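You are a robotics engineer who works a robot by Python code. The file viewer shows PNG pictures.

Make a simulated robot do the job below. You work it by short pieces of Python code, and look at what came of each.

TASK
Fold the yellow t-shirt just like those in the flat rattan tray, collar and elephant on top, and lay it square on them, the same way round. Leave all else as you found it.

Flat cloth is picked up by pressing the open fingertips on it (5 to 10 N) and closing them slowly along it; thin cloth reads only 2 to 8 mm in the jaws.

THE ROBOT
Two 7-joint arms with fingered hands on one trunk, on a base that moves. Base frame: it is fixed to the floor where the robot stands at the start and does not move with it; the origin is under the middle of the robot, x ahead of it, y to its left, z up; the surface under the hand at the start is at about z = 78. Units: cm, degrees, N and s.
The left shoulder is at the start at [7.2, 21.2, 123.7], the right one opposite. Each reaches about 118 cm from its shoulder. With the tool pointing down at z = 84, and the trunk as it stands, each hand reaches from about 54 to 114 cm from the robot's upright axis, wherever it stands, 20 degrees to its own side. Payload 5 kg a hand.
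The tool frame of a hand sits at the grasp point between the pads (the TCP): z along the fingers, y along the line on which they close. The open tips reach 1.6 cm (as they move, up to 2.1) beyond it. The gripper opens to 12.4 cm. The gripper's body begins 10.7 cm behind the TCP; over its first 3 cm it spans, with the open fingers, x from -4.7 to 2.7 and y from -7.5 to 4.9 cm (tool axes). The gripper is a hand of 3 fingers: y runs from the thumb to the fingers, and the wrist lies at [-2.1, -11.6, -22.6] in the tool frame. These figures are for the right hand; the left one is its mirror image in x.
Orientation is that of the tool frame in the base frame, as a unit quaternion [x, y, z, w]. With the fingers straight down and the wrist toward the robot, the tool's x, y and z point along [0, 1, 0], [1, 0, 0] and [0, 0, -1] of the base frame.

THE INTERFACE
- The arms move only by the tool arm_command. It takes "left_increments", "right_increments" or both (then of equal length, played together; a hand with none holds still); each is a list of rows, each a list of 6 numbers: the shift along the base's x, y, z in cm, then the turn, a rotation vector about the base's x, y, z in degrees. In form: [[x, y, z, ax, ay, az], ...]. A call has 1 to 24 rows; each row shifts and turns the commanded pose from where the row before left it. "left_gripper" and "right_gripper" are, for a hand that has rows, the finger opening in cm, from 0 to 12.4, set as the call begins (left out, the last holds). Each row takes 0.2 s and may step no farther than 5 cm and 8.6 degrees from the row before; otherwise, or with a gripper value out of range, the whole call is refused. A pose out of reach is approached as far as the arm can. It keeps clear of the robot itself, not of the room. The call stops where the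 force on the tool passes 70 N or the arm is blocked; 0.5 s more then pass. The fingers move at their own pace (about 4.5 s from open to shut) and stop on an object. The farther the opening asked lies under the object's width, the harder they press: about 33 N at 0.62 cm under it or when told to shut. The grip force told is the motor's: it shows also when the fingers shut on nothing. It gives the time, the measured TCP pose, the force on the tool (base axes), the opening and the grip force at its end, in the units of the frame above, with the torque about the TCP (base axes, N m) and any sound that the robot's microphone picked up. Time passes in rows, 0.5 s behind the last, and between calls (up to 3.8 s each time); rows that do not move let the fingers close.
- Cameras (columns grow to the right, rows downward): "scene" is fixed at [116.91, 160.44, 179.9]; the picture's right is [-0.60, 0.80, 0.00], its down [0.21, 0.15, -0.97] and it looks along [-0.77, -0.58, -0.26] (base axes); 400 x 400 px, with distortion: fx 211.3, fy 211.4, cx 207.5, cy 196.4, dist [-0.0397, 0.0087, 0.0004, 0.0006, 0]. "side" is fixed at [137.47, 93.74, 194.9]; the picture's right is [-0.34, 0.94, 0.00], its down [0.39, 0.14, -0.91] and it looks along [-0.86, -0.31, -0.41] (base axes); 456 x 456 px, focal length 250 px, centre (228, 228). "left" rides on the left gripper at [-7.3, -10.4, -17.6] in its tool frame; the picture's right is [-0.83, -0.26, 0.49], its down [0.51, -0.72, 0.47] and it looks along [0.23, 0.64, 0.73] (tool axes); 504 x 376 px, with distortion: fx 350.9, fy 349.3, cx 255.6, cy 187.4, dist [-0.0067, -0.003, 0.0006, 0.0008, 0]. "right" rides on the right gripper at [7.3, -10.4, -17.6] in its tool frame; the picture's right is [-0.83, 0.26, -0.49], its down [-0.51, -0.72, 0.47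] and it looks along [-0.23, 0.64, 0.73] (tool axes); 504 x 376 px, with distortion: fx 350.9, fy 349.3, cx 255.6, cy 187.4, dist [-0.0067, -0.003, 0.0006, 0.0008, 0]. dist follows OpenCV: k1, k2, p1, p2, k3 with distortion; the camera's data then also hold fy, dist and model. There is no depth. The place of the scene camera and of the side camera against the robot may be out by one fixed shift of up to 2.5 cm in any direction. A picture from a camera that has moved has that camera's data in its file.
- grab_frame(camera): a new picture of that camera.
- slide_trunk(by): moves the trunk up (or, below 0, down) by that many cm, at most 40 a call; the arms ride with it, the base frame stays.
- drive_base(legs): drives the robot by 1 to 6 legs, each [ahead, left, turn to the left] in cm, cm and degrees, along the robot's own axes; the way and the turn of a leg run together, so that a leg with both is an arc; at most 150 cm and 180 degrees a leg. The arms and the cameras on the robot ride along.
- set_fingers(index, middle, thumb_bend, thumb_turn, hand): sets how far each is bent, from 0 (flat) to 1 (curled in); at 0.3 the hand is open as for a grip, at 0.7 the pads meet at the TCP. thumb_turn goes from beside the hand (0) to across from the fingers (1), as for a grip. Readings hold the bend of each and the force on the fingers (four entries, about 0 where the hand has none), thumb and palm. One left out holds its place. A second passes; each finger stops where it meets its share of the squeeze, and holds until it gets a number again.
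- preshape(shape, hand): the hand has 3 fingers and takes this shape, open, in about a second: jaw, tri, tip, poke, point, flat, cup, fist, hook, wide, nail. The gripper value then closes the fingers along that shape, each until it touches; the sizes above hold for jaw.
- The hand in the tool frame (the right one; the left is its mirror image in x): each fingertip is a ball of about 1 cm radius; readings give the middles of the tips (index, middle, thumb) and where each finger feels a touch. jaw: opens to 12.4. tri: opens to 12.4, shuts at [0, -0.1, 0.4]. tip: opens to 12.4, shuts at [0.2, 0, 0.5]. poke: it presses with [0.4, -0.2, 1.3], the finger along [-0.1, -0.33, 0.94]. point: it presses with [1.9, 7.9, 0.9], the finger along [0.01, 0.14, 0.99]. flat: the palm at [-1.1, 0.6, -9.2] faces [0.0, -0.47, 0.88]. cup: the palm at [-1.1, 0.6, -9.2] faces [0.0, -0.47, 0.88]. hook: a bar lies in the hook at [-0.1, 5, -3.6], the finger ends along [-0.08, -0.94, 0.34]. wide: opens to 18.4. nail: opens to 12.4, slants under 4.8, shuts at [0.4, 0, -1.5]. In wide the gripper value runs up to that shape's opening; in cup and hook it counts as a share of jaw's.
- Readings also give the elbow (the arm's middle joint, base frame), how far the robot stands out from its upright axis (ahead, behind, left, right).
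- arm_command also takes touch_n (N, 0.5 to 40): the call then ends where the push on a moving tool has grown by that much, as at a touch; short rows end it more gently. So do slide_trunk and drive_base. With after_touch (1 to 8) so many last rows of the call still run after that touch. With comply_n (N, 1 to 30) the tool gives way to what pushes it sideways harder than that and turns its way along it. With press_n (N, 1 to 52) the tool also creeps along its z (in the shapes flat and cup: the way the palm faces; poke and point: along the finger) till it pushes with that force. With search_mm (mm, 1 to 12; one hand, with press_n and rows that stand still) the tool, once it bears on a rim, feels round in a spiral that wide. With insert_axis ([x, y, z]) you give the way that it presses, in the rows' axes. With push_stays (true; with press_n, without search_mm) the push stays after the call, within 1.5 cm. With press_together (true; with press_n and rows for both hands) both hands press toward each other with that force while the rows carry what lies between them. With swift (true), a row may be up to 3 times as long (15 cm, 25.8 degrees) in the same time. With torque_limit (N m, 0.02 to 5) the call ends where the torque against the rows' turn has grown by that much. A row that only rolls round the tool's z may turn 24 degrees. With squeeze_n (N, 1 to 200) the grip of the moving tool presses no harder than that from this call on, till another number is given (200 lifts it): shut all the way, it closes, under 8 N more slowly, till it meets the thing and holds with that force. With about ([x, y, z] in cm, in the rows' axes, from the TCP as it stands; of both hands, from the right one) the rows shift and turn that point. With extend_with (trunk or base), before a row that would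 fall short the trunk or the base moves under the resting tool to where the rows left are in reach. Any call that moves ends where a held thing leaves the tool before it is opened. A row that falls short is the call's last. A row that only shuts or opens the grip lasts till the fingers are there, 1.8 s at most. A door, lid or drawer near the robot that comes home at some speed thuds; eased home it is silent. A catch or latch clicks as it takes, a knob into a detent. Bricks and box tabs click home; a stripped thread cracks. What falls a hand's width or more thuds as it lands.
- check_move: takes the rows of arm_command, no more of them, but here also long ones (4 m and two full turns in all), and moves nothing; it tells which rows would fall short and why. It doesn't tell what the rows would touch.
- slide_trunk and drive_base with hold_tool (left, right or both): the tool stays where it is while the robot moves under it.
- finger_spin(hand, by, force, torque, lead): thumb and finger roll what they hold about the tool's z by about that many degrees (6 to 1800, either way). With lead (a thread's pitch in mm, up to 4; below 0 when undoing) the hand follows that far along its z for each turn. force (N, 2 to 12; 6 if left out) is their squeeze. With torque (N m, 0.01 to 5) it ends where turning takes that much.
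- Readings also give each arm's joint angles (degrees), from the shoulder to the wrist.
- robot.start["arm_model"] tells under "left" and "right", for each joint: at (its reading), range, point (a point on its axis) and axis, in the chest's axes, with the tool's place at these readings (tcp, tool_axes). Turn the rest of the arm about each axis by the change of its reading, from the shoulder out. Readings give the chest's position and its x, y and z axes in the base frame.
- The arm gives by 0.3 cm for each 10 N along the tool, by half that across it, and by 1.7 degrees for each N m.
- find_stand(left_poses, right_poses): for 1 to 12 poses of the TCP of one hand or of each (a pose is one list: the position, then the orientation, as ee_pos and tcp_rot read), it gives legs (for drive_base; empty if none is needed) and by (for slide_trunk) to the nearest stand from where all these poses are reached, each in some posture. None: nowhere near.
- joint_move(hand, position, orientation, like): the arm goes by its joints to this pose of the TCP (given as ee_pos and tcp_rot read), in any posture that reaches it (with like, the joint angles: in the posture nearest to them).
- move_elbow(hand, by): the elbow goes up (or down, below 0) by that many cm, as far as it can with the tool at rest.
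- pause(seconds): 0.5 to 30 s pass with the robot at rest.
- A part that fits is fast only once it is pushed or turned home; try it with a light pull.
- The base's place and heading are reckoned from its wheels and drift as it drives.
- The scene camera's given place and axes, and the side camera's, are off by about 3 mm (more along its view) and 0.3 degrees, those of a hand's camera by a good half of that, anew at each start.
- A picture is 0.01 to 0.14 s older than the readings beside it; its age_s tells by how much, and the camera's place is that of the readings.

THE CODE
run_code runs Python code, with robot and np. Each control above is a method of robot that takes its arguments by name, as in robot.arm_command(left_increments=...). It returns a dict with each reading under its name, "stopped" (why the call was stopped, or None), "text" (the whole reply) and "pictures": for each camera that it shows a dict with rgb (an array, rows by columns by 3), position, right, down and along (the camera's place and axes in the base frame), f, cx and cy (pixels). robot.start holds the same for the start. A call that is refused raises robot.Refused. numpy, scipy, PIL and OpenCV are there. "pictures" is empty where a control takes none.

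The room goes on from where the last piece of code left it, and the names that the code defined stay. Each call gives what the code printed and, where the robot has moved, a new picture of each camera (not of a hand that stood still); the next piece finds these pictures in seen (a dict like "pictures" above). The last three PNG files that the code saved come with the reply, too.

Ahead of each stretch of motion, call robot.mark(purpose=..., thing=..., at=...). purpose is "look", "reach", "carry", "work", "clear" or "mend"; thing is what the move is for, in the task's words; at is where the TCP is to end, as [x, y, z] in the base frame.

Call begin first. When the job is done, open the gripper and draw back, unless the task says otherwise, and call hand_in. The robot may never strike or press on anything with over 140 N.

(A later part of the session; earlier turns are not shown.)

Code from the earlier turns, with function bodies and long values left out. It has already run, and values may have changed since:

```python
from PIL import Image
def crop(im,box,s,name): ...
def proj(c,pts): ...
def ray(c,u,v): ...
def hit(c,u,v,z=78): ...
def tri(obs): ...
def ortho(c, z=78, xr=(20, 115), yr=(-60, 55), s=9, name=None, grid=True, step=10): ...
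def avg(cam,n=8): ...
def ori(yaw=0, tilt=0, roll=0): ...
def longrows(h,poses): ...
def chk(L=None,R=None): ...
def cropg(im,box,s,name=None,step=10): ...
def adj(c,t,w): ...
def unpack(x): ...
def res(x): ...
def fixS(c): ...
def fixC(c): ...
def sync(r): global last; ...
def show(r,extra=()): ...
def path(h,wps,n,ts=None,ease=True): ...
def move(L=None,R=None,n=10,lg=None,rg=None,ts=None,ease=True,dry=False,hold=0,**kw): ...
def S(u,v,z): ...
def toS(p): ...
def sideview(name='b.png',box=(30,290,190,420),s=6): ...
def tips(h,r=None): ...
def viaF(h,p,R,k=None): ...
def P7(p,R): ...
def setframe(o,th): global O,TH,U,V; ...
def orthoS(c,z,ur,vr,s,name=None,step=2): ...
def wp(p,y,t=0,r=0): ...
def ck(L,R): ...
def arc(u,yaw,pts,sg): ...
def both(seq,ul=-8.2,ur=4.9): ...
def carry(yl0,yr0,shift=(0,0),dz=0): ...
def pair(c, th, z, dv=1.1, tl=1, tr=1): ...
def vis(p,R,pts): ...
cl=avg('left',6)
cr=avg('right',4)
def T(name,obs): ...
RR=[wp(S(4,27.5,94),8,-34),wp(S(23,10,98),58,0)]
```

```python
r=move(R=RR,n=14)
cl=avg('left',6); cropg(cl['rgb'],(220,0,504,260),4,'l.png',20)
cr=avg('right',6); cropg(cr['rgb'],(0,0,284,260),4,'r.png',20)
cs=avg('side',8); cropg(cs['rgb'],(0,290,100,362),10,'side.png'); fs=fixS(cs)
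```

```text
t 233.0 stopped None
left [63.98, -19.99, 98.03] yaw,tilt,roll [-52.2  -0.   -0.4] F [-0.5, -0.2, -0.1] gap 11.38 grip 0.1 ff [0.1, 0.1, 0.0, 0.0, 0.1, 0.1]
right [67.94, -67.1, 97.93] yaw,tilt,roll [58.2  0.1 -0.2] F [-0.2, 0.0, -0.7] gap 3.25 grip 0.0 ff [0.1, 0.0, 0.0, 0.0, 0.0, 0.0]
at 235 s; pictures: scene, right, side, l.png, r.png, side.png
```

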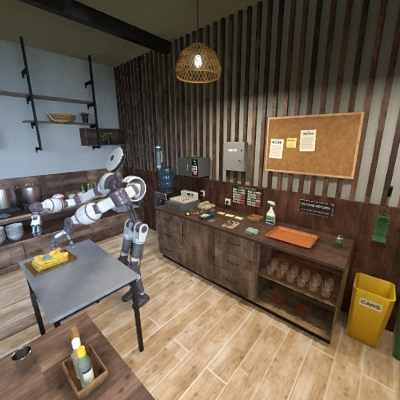

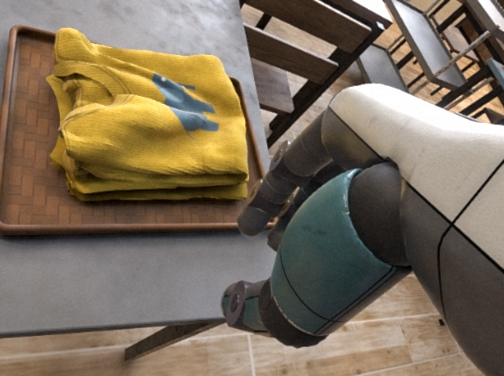

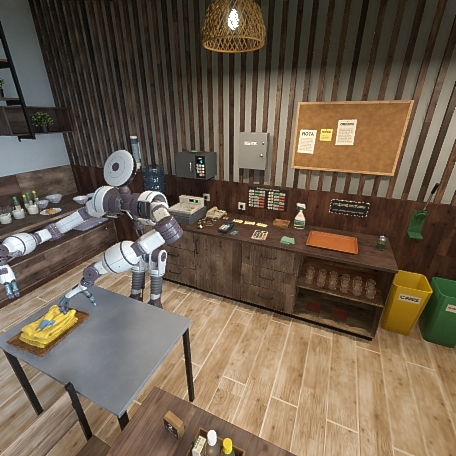

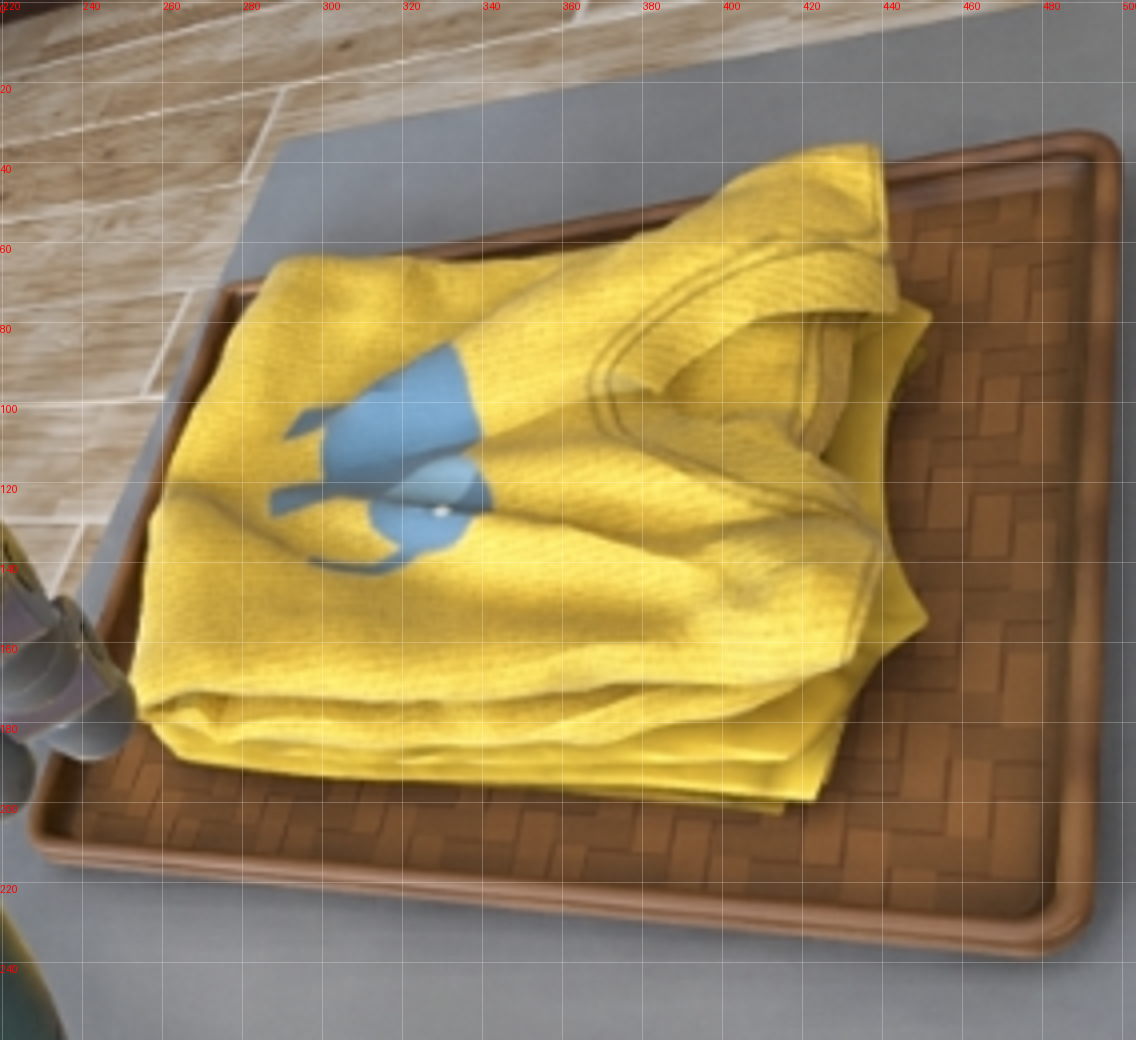

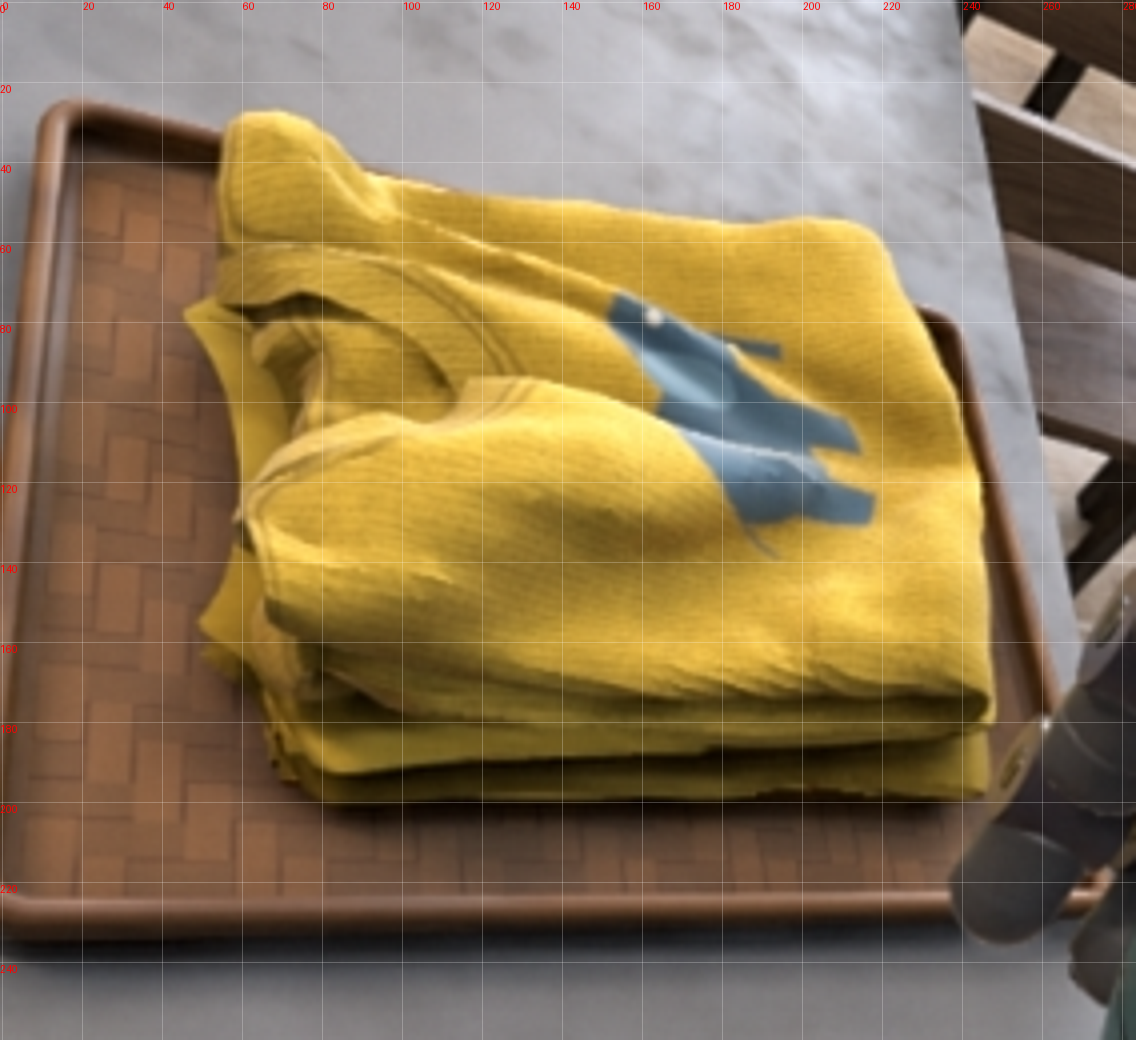

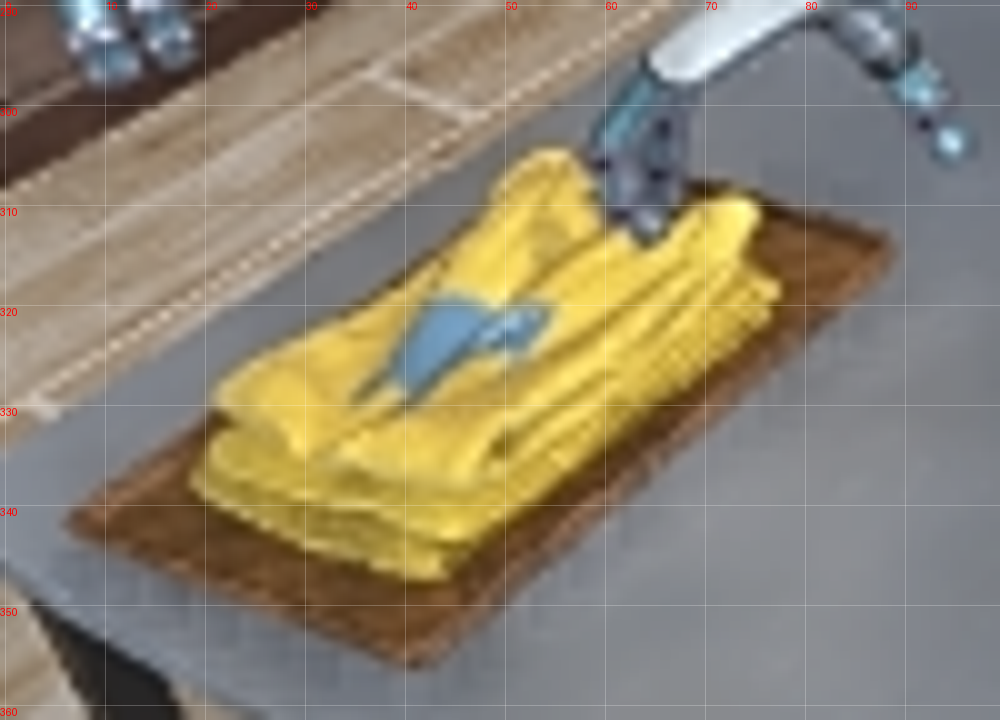

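```python
cropg(cr['rgb'],(35,15,155,205),6,'r.png',10)
cropg(cl['rgb'],(345,20,465,210),6,'l.png',10)
T('eye',[(cl,330,127),(cr,163,78.5)])
T('leg1',[(cl,287,125),(cr,213,108)])
T('leg2',[(cl,292,106),(cr,217,126)])
T('neck front',[(cl,385,97),(cr,112,98)])
T('R collar tip',[(cl,443,77),(cr,58,129)])
T('R shoulder',[(cl,438,36),(cr,66,150)])
T('L collar tip',[(cl,441,137),(cr,54,74)])
T('L shoulder',[(cl,432,163),(cr,58,29)])
T('stack Ltip',[(cl,451,154),(cr,46,78)])
T('stack Rtip',[(cl,452,79),(cr,50,155)])
T('R far',[(cl,289,64),(cr,246,172)])
T('L far',[(cl,253,174),(cr,217,57)])
T('el top',[(cl,332,85),(cr,178,119)])
```

```text
eye [-4.2 13.  84.9] [array([-1.9, -0.3]), array([-1.8,  0.3])]
leg1 [-1.8 19.9 83.5] [array([-1.6, -0.4]), array([-1.6,  0.5])]
leg2 [ 1.3 19.7 83.6] [array([-1.1, -0.2]), array([-1.1,  0.4])]
neck front [-0.6  7.  84.5] [array([0.2, 0. ]), array([0.2, 0. ])]
R collar tip [ 2.8  1.6 82.7] [array([-1.5,  0.2]), array([-1.7,  0. ])]
R shoulder [ 6.8  1.9 85. ] [array([-1. ,  0.2]), array([-1.3,  0.1])]
L collar tip [-5.1  1.6 82.2] [array([-1.5,  0.1]), array([-1.4, -0.1])]
L shoulder [-9.7  2.1 84.5] [array([-1.6,  0. ]), array([-1.4, -0.1])]
stack Ltip [-6.   0.9 80.3] [array([-2.3,  0.1]), array([-2.2, -0.1])]
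stack Rtip [ 4.5  0.9 80.4] [array([-1.8,  0.2]), array([-2.1,  0.1])]
R far [ 8.7 21.3 84.5] [array([-0.7, -0.2]), array([-0.9,  0.3])]
L far [-10.1  22.   84.9] [array([-1.7, -0.5]), array([-1.4,  0.5])]
el top [ 2.1 13.6 85.3] [array([-1.4, -0.2]), array([-1.5,  0.3])]
at 235 s; pictures: r.png, l.png
```

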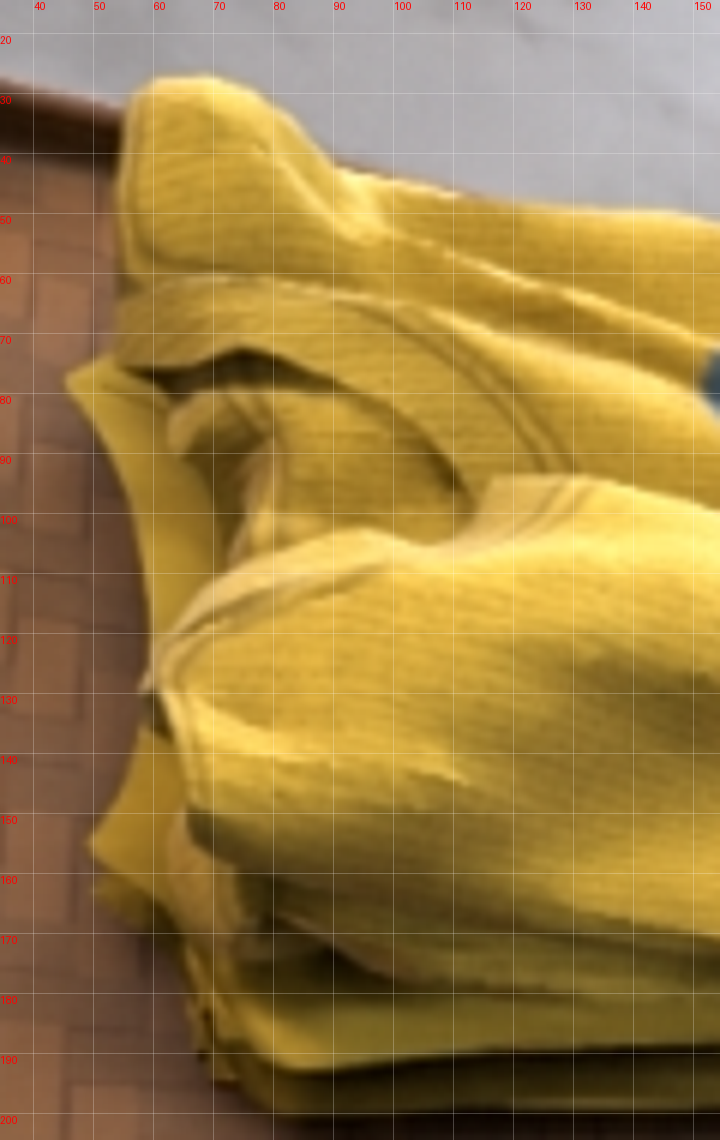

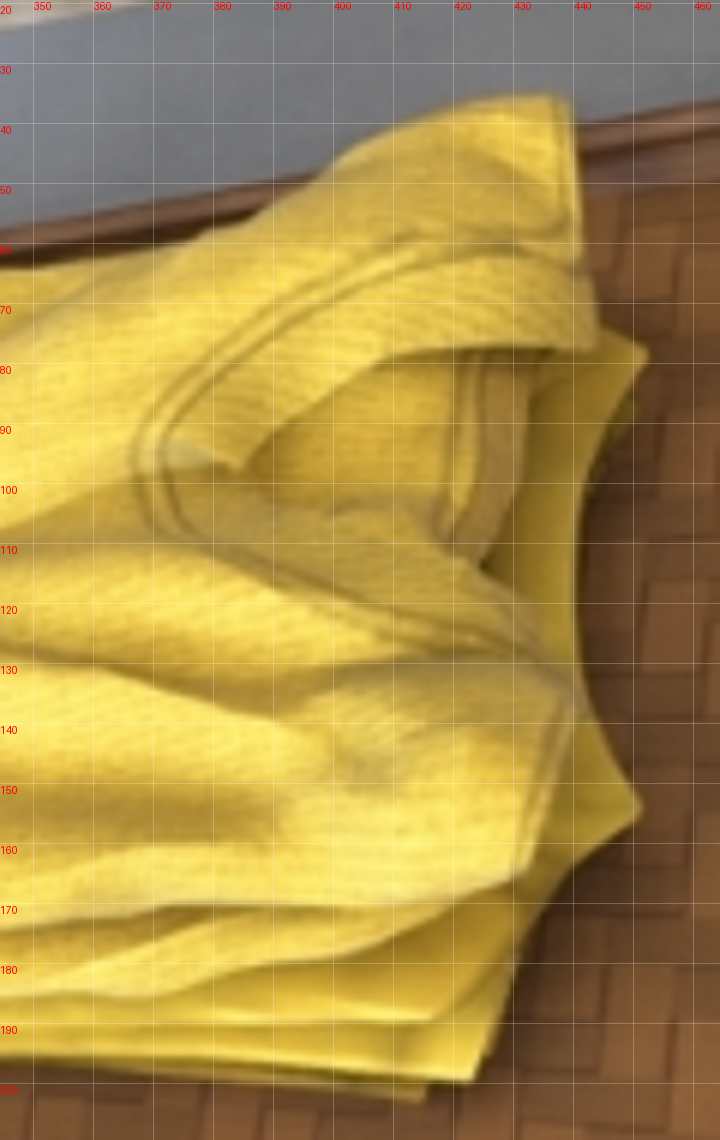

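```python
L=[wp(S(-8,5,93),-74),wp(S(-0.9,4.1,88),-85.7),wp(S(-0.9,4.1,84.0),-85.7)]
move(L=L,n=15,dry=True)
```

```text
left_increments max step 2.99 3.37
every row is in reach
at 238 s; pictures: scene, side
```

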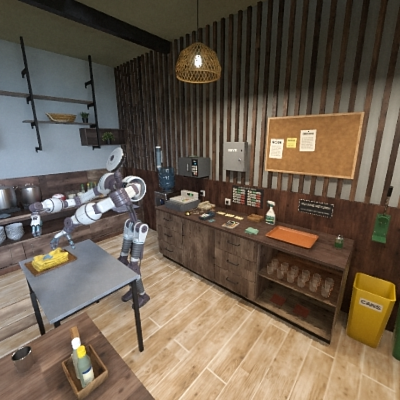

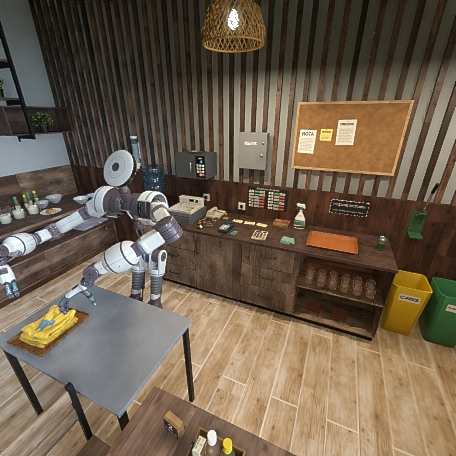

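```python
robot.mark(purpose='reach',thing='yellow t-shirt',at=list(map(float,S(-0.9,4.1,84.0))))
r=move(L=L,n=15,lg=7.6,hold=2)
print([toS(t).round(1) for t in tips('left')])
cr=avg('right',4); cropg(cr['rgb'],(0,0,284,260),4,'r.png',20)
c=avg('left',3); Image.fromarray(c['rgb']).resize((1008,752),Image.BICUBIC).save('left.png')
```

```text
t 241.3 stopped None
left [60.08, -43.97, 83.99] yaw,tilt,roll [-85.8   0.3   0.1] F [-0.7, -0.4, 1.8] gap 7.65 grip 0.0 ff [0.0, 0.1, 0.1, 0.0, 0.1, 0.0]
right [67.87, -67.16, 97.99] yaw,tilt,roll [58.2 -0.1 -0.1] F [-0.3, -0.1, -0.1] gap 3.25 grip 0.0 ff [0.0, 0.0, 0.0, 0.1, 0.1, 0.0]
[array([ 4. ,  3.3, 83.6]), array([ 4. ,  5.7, 83.5]), array([-5.8,  4.1, 83.6])]
at 242 s; pictures: scene, left, side, r.png, left.png
```

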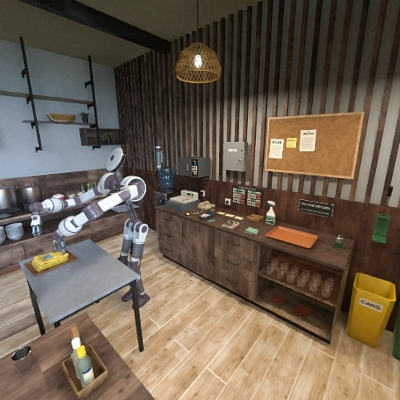

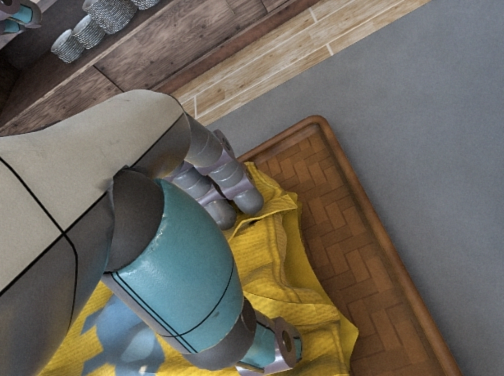

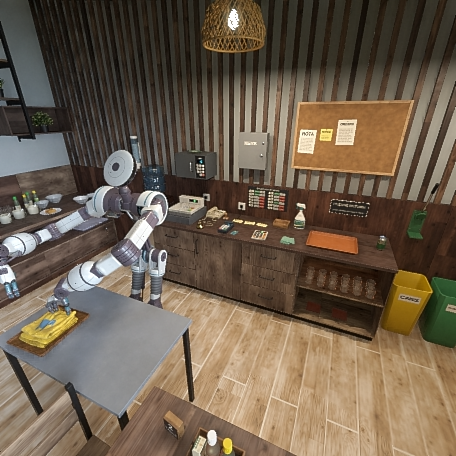

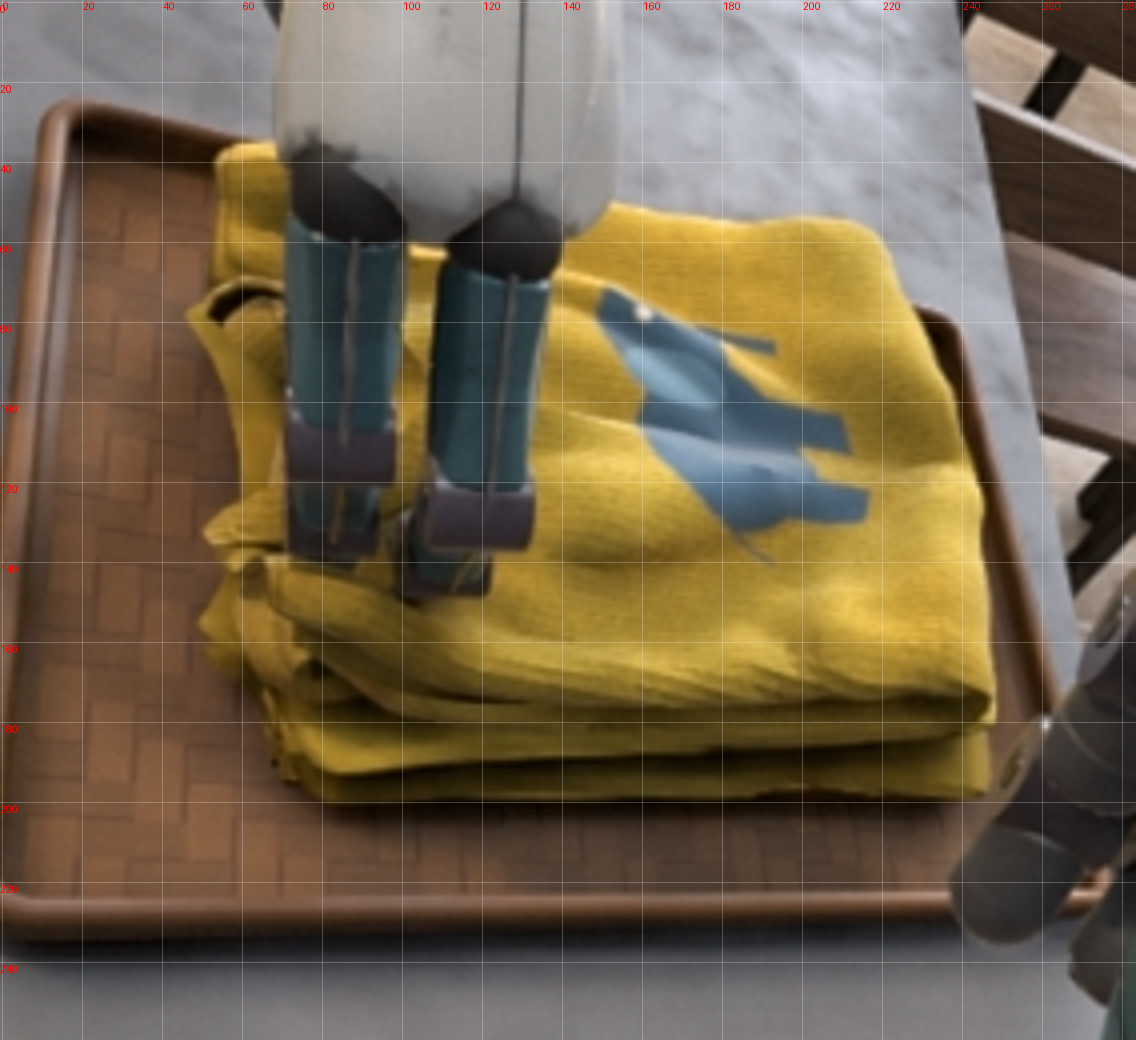

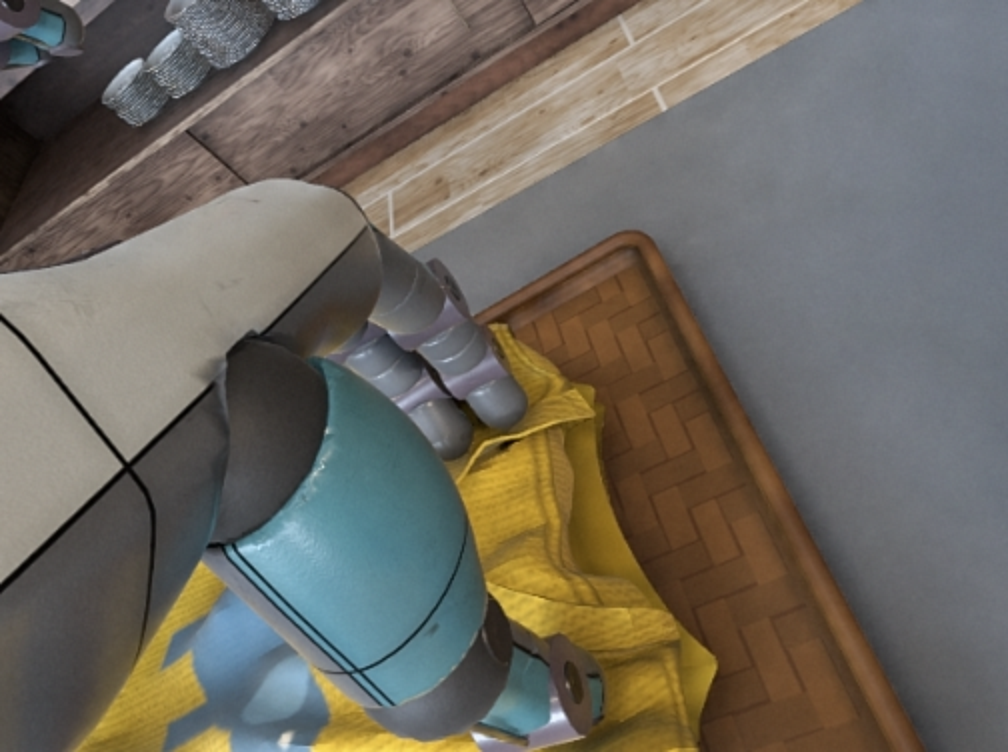

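```python
robot.mark(purpose='work',thing='yellow t-shirt',at=list(map(float,S(-0.2,4.1,83.2))))
r=move(L=[wp(S(-0.85,4.1,83.35),-85.7),wp(S(-0.2,4.1,83.2),-85.7)],ts=[.12,1],n=9,lg=12.4,ease=False,hold=2)
print([toS(t).round(1) for t in tips('left')])
cr=avg('right',4); cropg(cr['rgb'],(0,0,284,260),4,'r.png',20)
c=avg('left',3); Image.fromarray(c['rgb']).resize((1008,752),Image.BICUBIC).save('left.png')
cs=avg('side',6); cropg(cs['rgb'],(0,290,100,362),10,'side.png'); fs=fixS(cs)
```

```text
t 244.2 stopped None
left [60.19, -44.58, 83.21] yaw,tilt,roll [-85.8   0.3   0.1] F [-0.2, 0.1, 1.5] gap 11.62 grip 0.2 ff [0.1, 0.0, 0.1, 0.0, 0.1, 0.0]
right [67.88, -67.16, 97.97] yaw,tilt,roll [58.2 -0.1 -0.1] F [0.1, 0.2, -0.2] gap 3.25 grip 0.0 ff [0.1, 0.0, 0.0, 0.1, 0.1, 0.0]
[array([ 7. ,  3.3, 82.9]), array([ 6.9,  5.6, 82.7]), array([-7.4,  4.1, 83. ])]
at 246 s; pictures: scene, left, side, r.png, left.png, side.png
```

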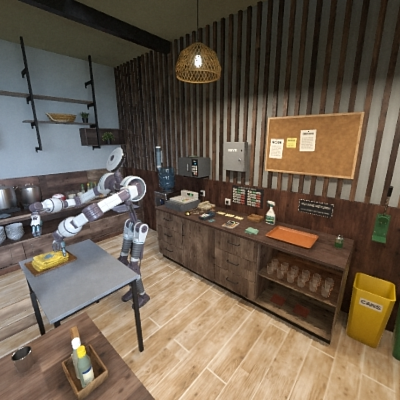

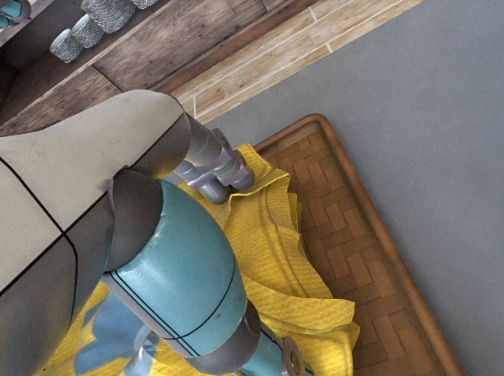

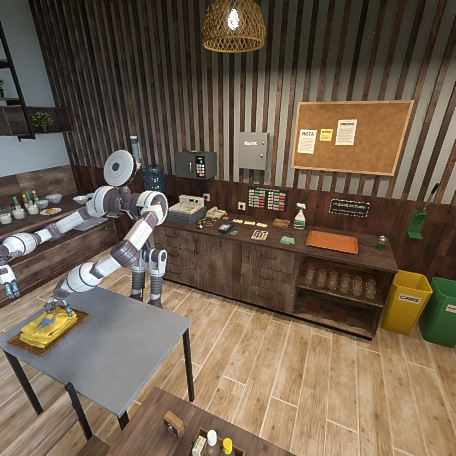

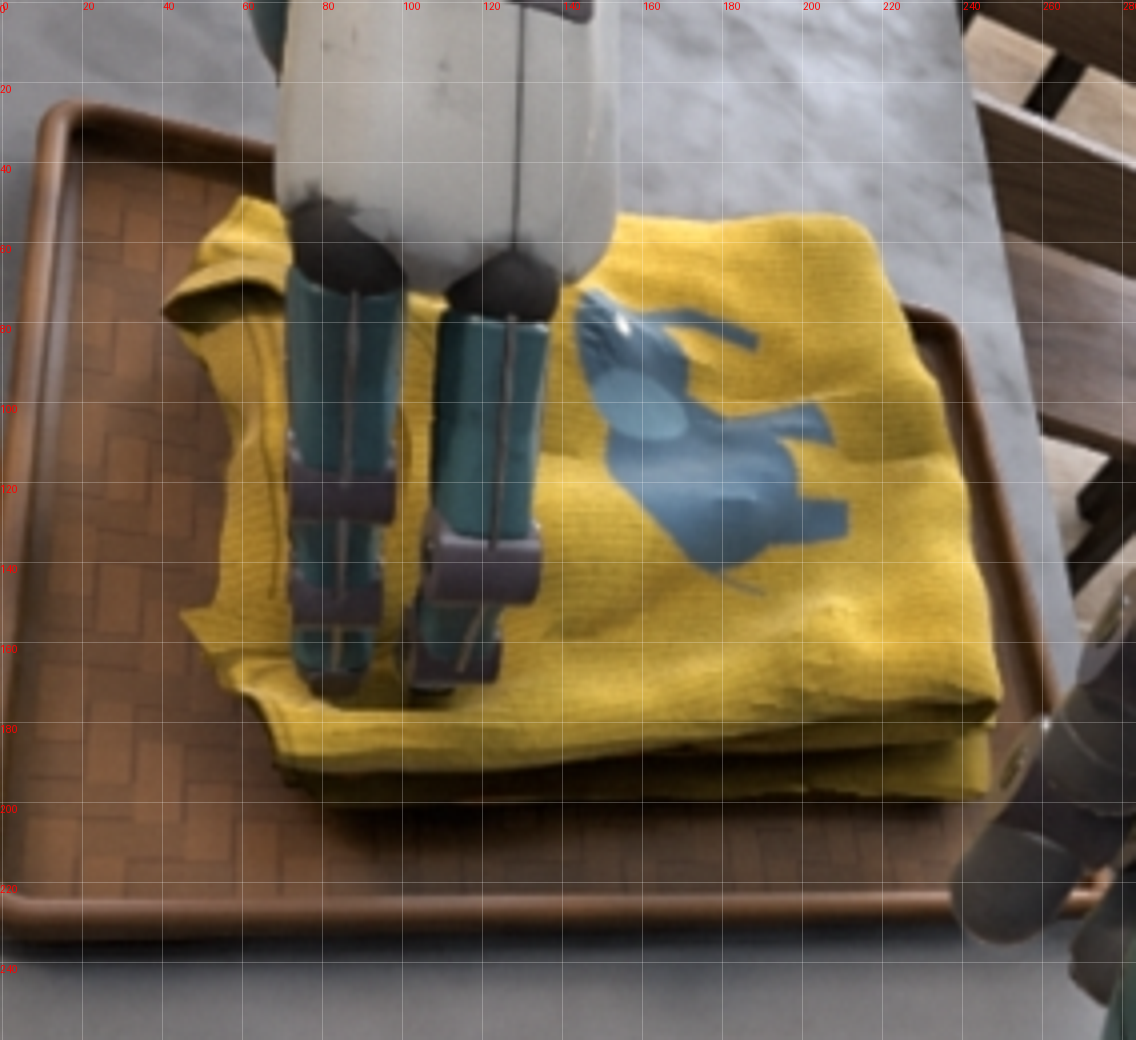

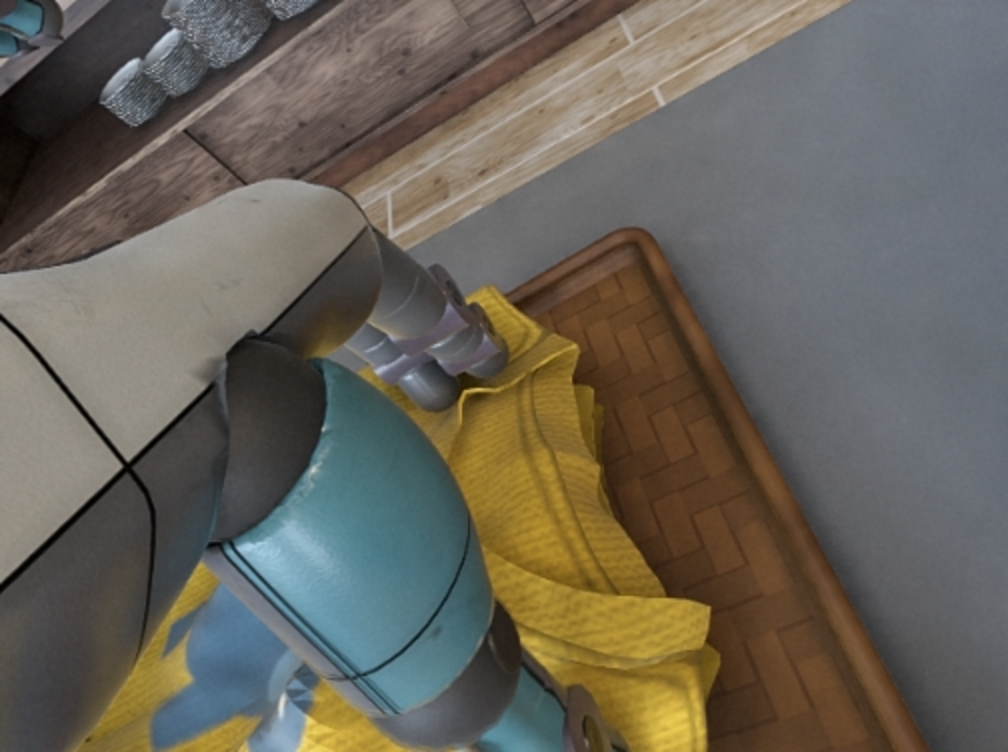

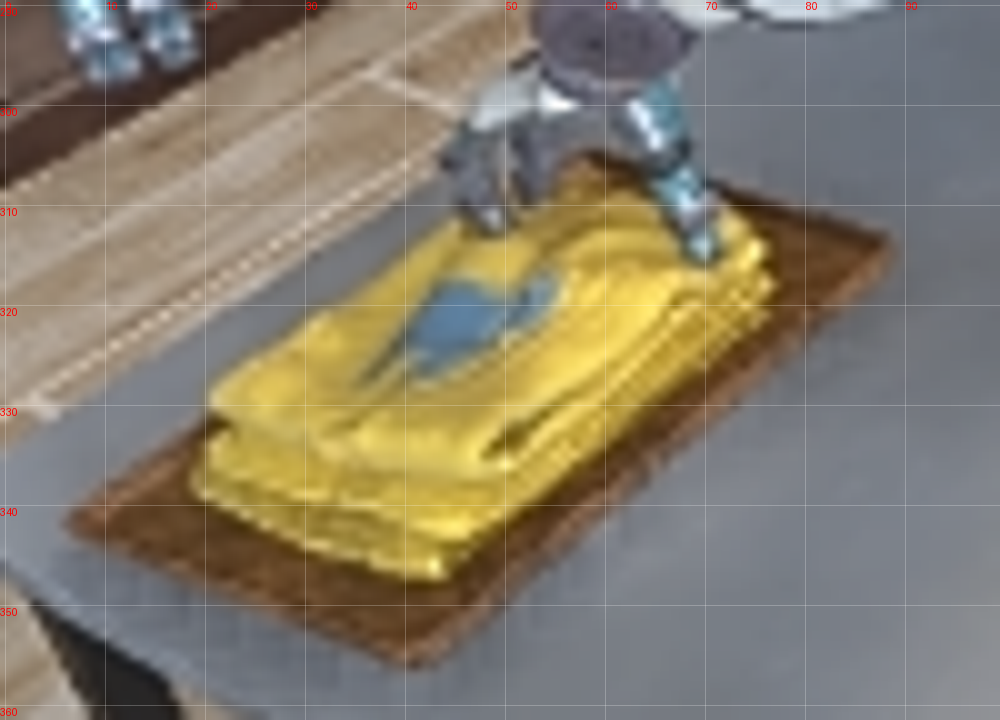

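```python
robot.mark(purpose='clear',thing='yellow t-shirt',at=[64,-20,98])
L=[wp(S(-0.2,4.1,88),-85.7),wp((61,-37,95),-72),wp((64,-20,98),-52)]
r=move(L=L,n=13)
cl=avg('left',6); cropg(cl['rgb'],(220,0,504,260),4,'l.png',20)
cr=avg('right',6); cropg(cr['rgb'],(0,0,284,260),4,'r.png',20)
cs=avg('side',8); cropg(cs['rgb'],(0,290,100,362),10,'side.png'); fs=fixS(cs)
```

```text
t 249.6 stopped None
left [63.97, -20.11, 98.0] yaw,tilt,roll [-52.1  -0.4  -0.1] F [-0.2, -0.4, 0.0] gap 11.9 grip 0.0 ff [0.0, 0.0, 0.1, 0.1, 0.0, 0.1]
right [67.91, -67.2, 97.95] yaw,tilt,roll [58.2 -0.1 -0.1] F [-0.3, 0.0, -0.3] gap 3.25 grip 0.0 ff [0.0, 0.1, 0.1, 0.0, 0.0, 0.0]
at 250 s; pictures: scene, left, side, l.png, r.png, side.png
```

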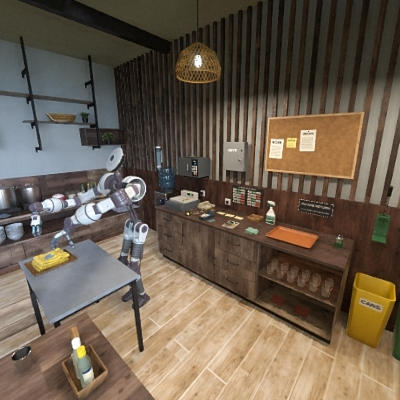

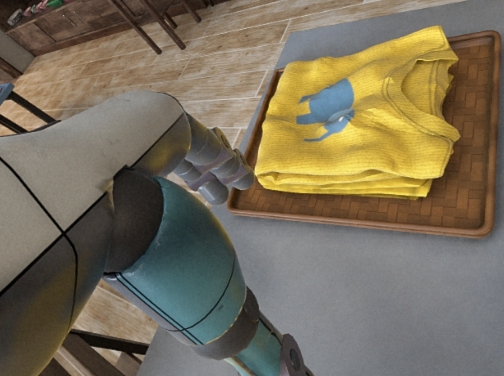

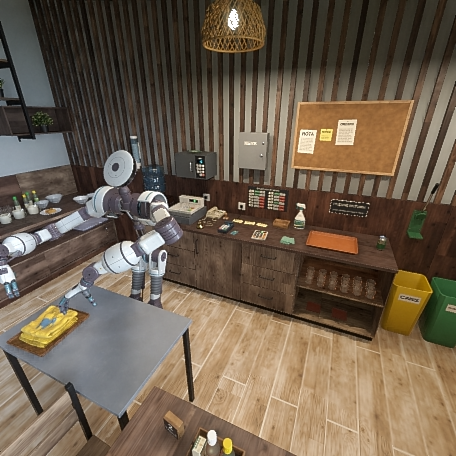

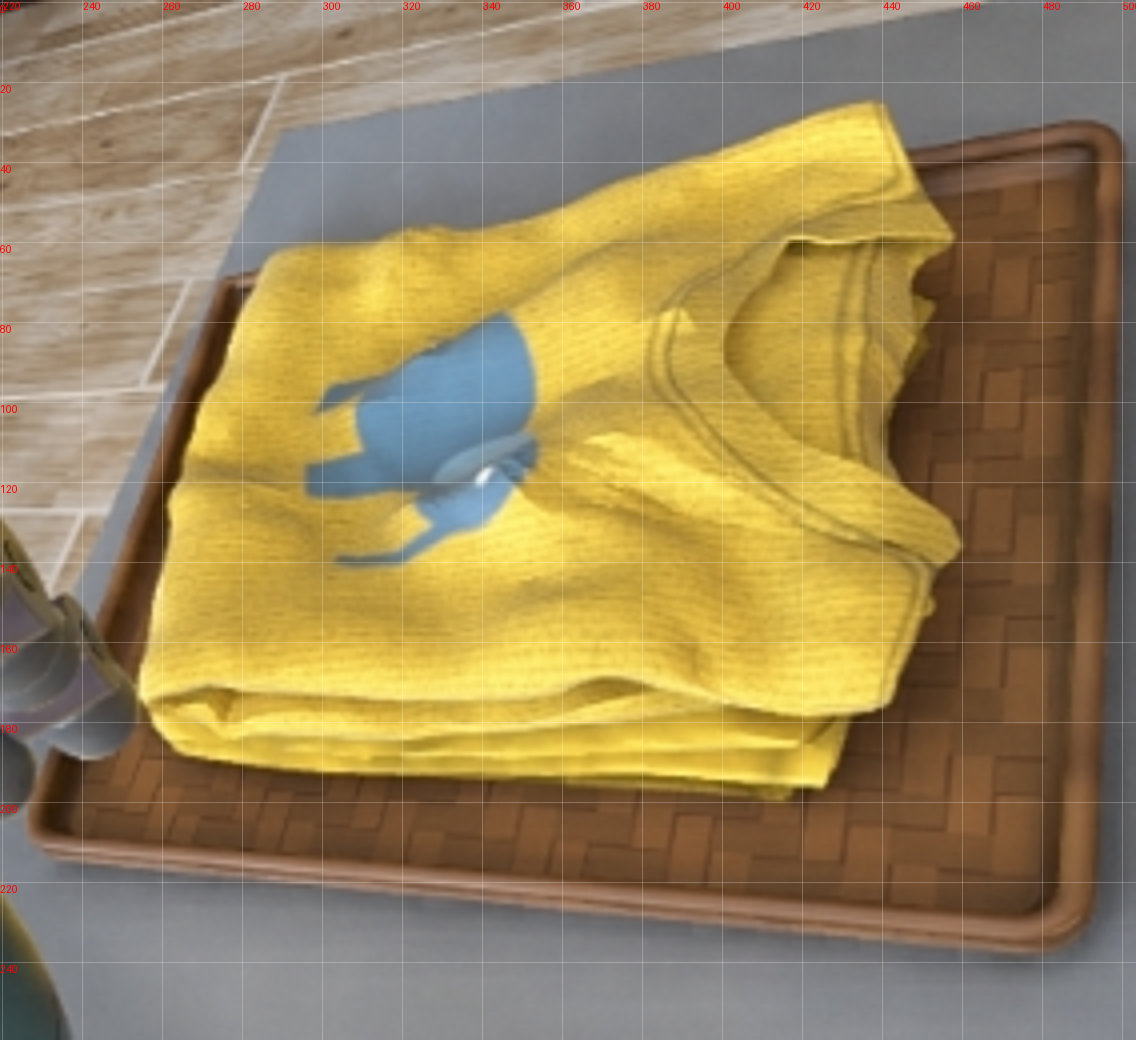

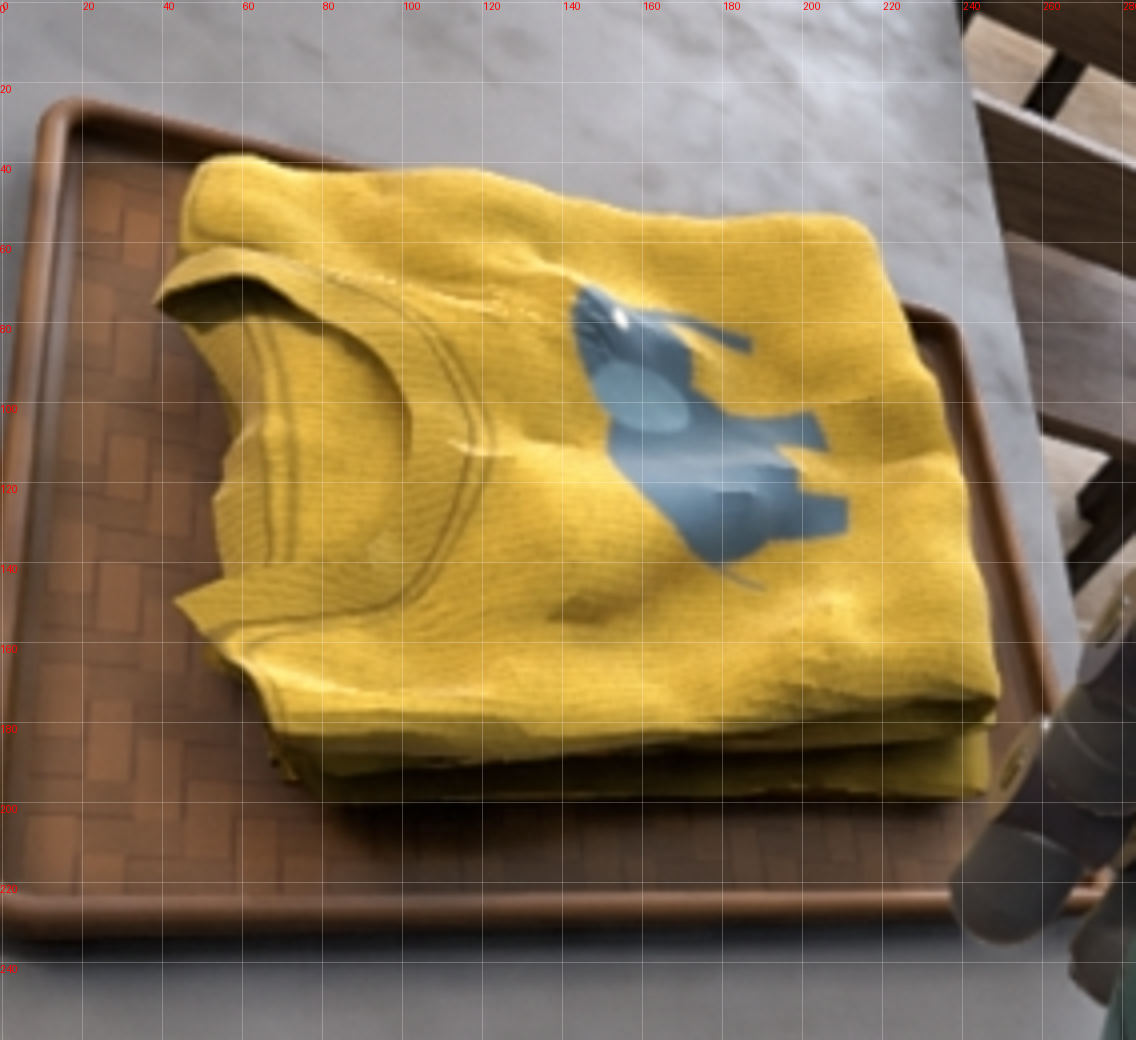

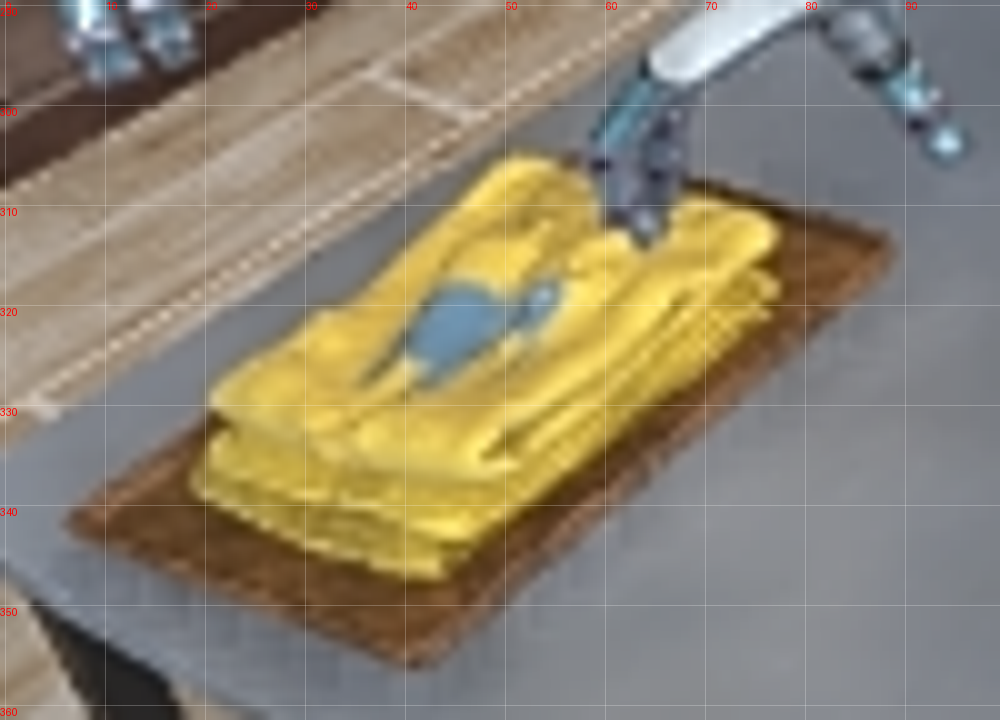

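```python
T('eye',[(cl,340.5,118.5),(cr,154.5,79)])
T('leg1',[(cl,296,119),(cr,205,107)])
T('leg2',[(cl,299,100),(cr,211,128)])
T('neck front',[(cl,400.5,86),(cr,102,108)])
T('R collar tip',[(cl,458,59),(cr,43,149.5)])
T('R shoulder',[(cl,439,25),(cr,69,183)])
T('L collar tip',[(cl,459.5,136),(cr,38,75)])
T('L shoulder',[(cl,441,176),(cr,50,41)])
T('R far',[(cl,287,62),(cr,248,173)])
T('L far',[(cl,254,172),(cr,216,57)])
T('mid far',[(cl,265,114),(cr,239,114)])
T('el top',[(cl,345,78),(cr,165,127)])
T('back neck',[(cl,441,103),(cr,59,103)])
for n,(u,v) in dict(s1Rfar=(247,180),s2Rfar=(246,198),s1Rnear=(82,192),s2Rnear=(82,200)).items():
    print(n,[toS(hit(cr,u,v,z)).round(1) for z in (78.5,79.5,80.5,81.5)])
for n,(u,v) in dict(sLfar=(264,187),sLnear=(425,196),s1Lnear=(417,186)).items():
    print(n,[toS(hit(cl,u,v,z)).round(1) for z in (78.5,79.5,80.5,81.5)])
a=orthoS(cl,83.8,(-16,14),(-6,30),20); b=orthoS(cr,83.8,(-16,14),(-6,30),20)
I=Image.new('RGB',(a.width*2,a.height)); I.paste(a,(0,0)); I.paste(b,(a.width,0)); I.save('o.png')
import glob,os
print(sorted(glob.glob('*.png'),key=os.path.getmtime))
```

```text
eye [-3.5 11.7 85.2] [array([-2. , -0.3]), array([-1.9,  0.3])]
leg1 [-1.4 18.4 83.8] [array([-1.7, -0.4]), array([-1.7,  0.4])]
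leg2 [ 1.8 18.6 83.7] [array([-0.9, -0.2]), array([-1. ,  0.3])]
neck front [ 0.8  5.7 84.2] [array([-1.5,  0. ]), array([-1.6,  0.1])]
R collar tip [ 5.2  0.2 82.4] [array([-1.6,  0.2]), array([-1.9, -0. ])]
R shoulder [ 9.7  2.1 83.9] [array([-1.2,  0.2]), array([-1.6,  0.1])]
L collar tip [-4.9  0.1 81.7] [array([-2.1,  0.1]), array([-2. , -0.2])]
L shoulder [-9.9  1.5 82.3] [array([-1., -0.]), array([-0.8, -0.1])]
R far [ 8.8 21.6 84.5] [array([-0.4, -0.1]), array([-0.5,  0.2])]
L far [-9.9 21.8 85. ] [array([-1.4, -0.4]), array([-1.3,  0.4])]
mid far [-0.4 23.  84.5] [array([-1.2, -0.3]), array([-1.2,  0.4])]
el top [ 3.1 12.1 84.8] [array([-0.6, -0.1]), array([-0.7,  0.1])]
back neck [-0.8  1.8 82.4] [array([-2.1,  0.1]), array([-2.2, -0.1])]
s1Rfar [array([ 6.5, 25.7, 78.5]), array([ 7. , 25. , 79.5]), array([ 7.6, 24.2, 80.5]), array([ 8.1, 23.5, 81.5])]
s2Rfar [array([ 9.3, 24.6, 78.5]), array([ 9.8, 23.9, 79.5]), array([10.3, 23.2, 80.5]), array([10.8, 22.5, 81.5])]
s1Rnear [array([ 7.9,  4. , 78.5]), array([ 8.4,  3.9, 79.5]), array([ 8.9,  3.7, 80.5]), array([ 9.4,  3.6, 81.5])]
s2Rnear [array([ 8.9,  4. , 78.5]), array([ 9.4,  3.8, 79.5]), array([ 9.8,  3.7, 80.5]), array([10.3,  3.5, 81.5])]
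sLfar [array([-8.6, 24.1, 78.5]), array([-9.2, 23.4, 79.5]), array([-9.7, 22.7, 80.5]), array([-10.2,  22. ,  81.5])]
sLnear [array([-10.2,   3.3,  78.5]), array([-10.7,   3.1,  79.5]), array([-11.2,   3. ,  80.5]), array([-11.7,   2.8,  81.5])]
s1Lnear [array([-8.9,  4.1, 78.5]), array([-9.5,  4. , 79.5]), array([-10. ,   3.8,  80.5]), array([-10.5,   3.6,  81.5])]
['b.png', 'c.png', 'a.png', 'right.png', 'scene.png', 'left.png', 'l.png', 'r.png', 'side.png', 'o.png']
at 250 s; pictures: o.png
```

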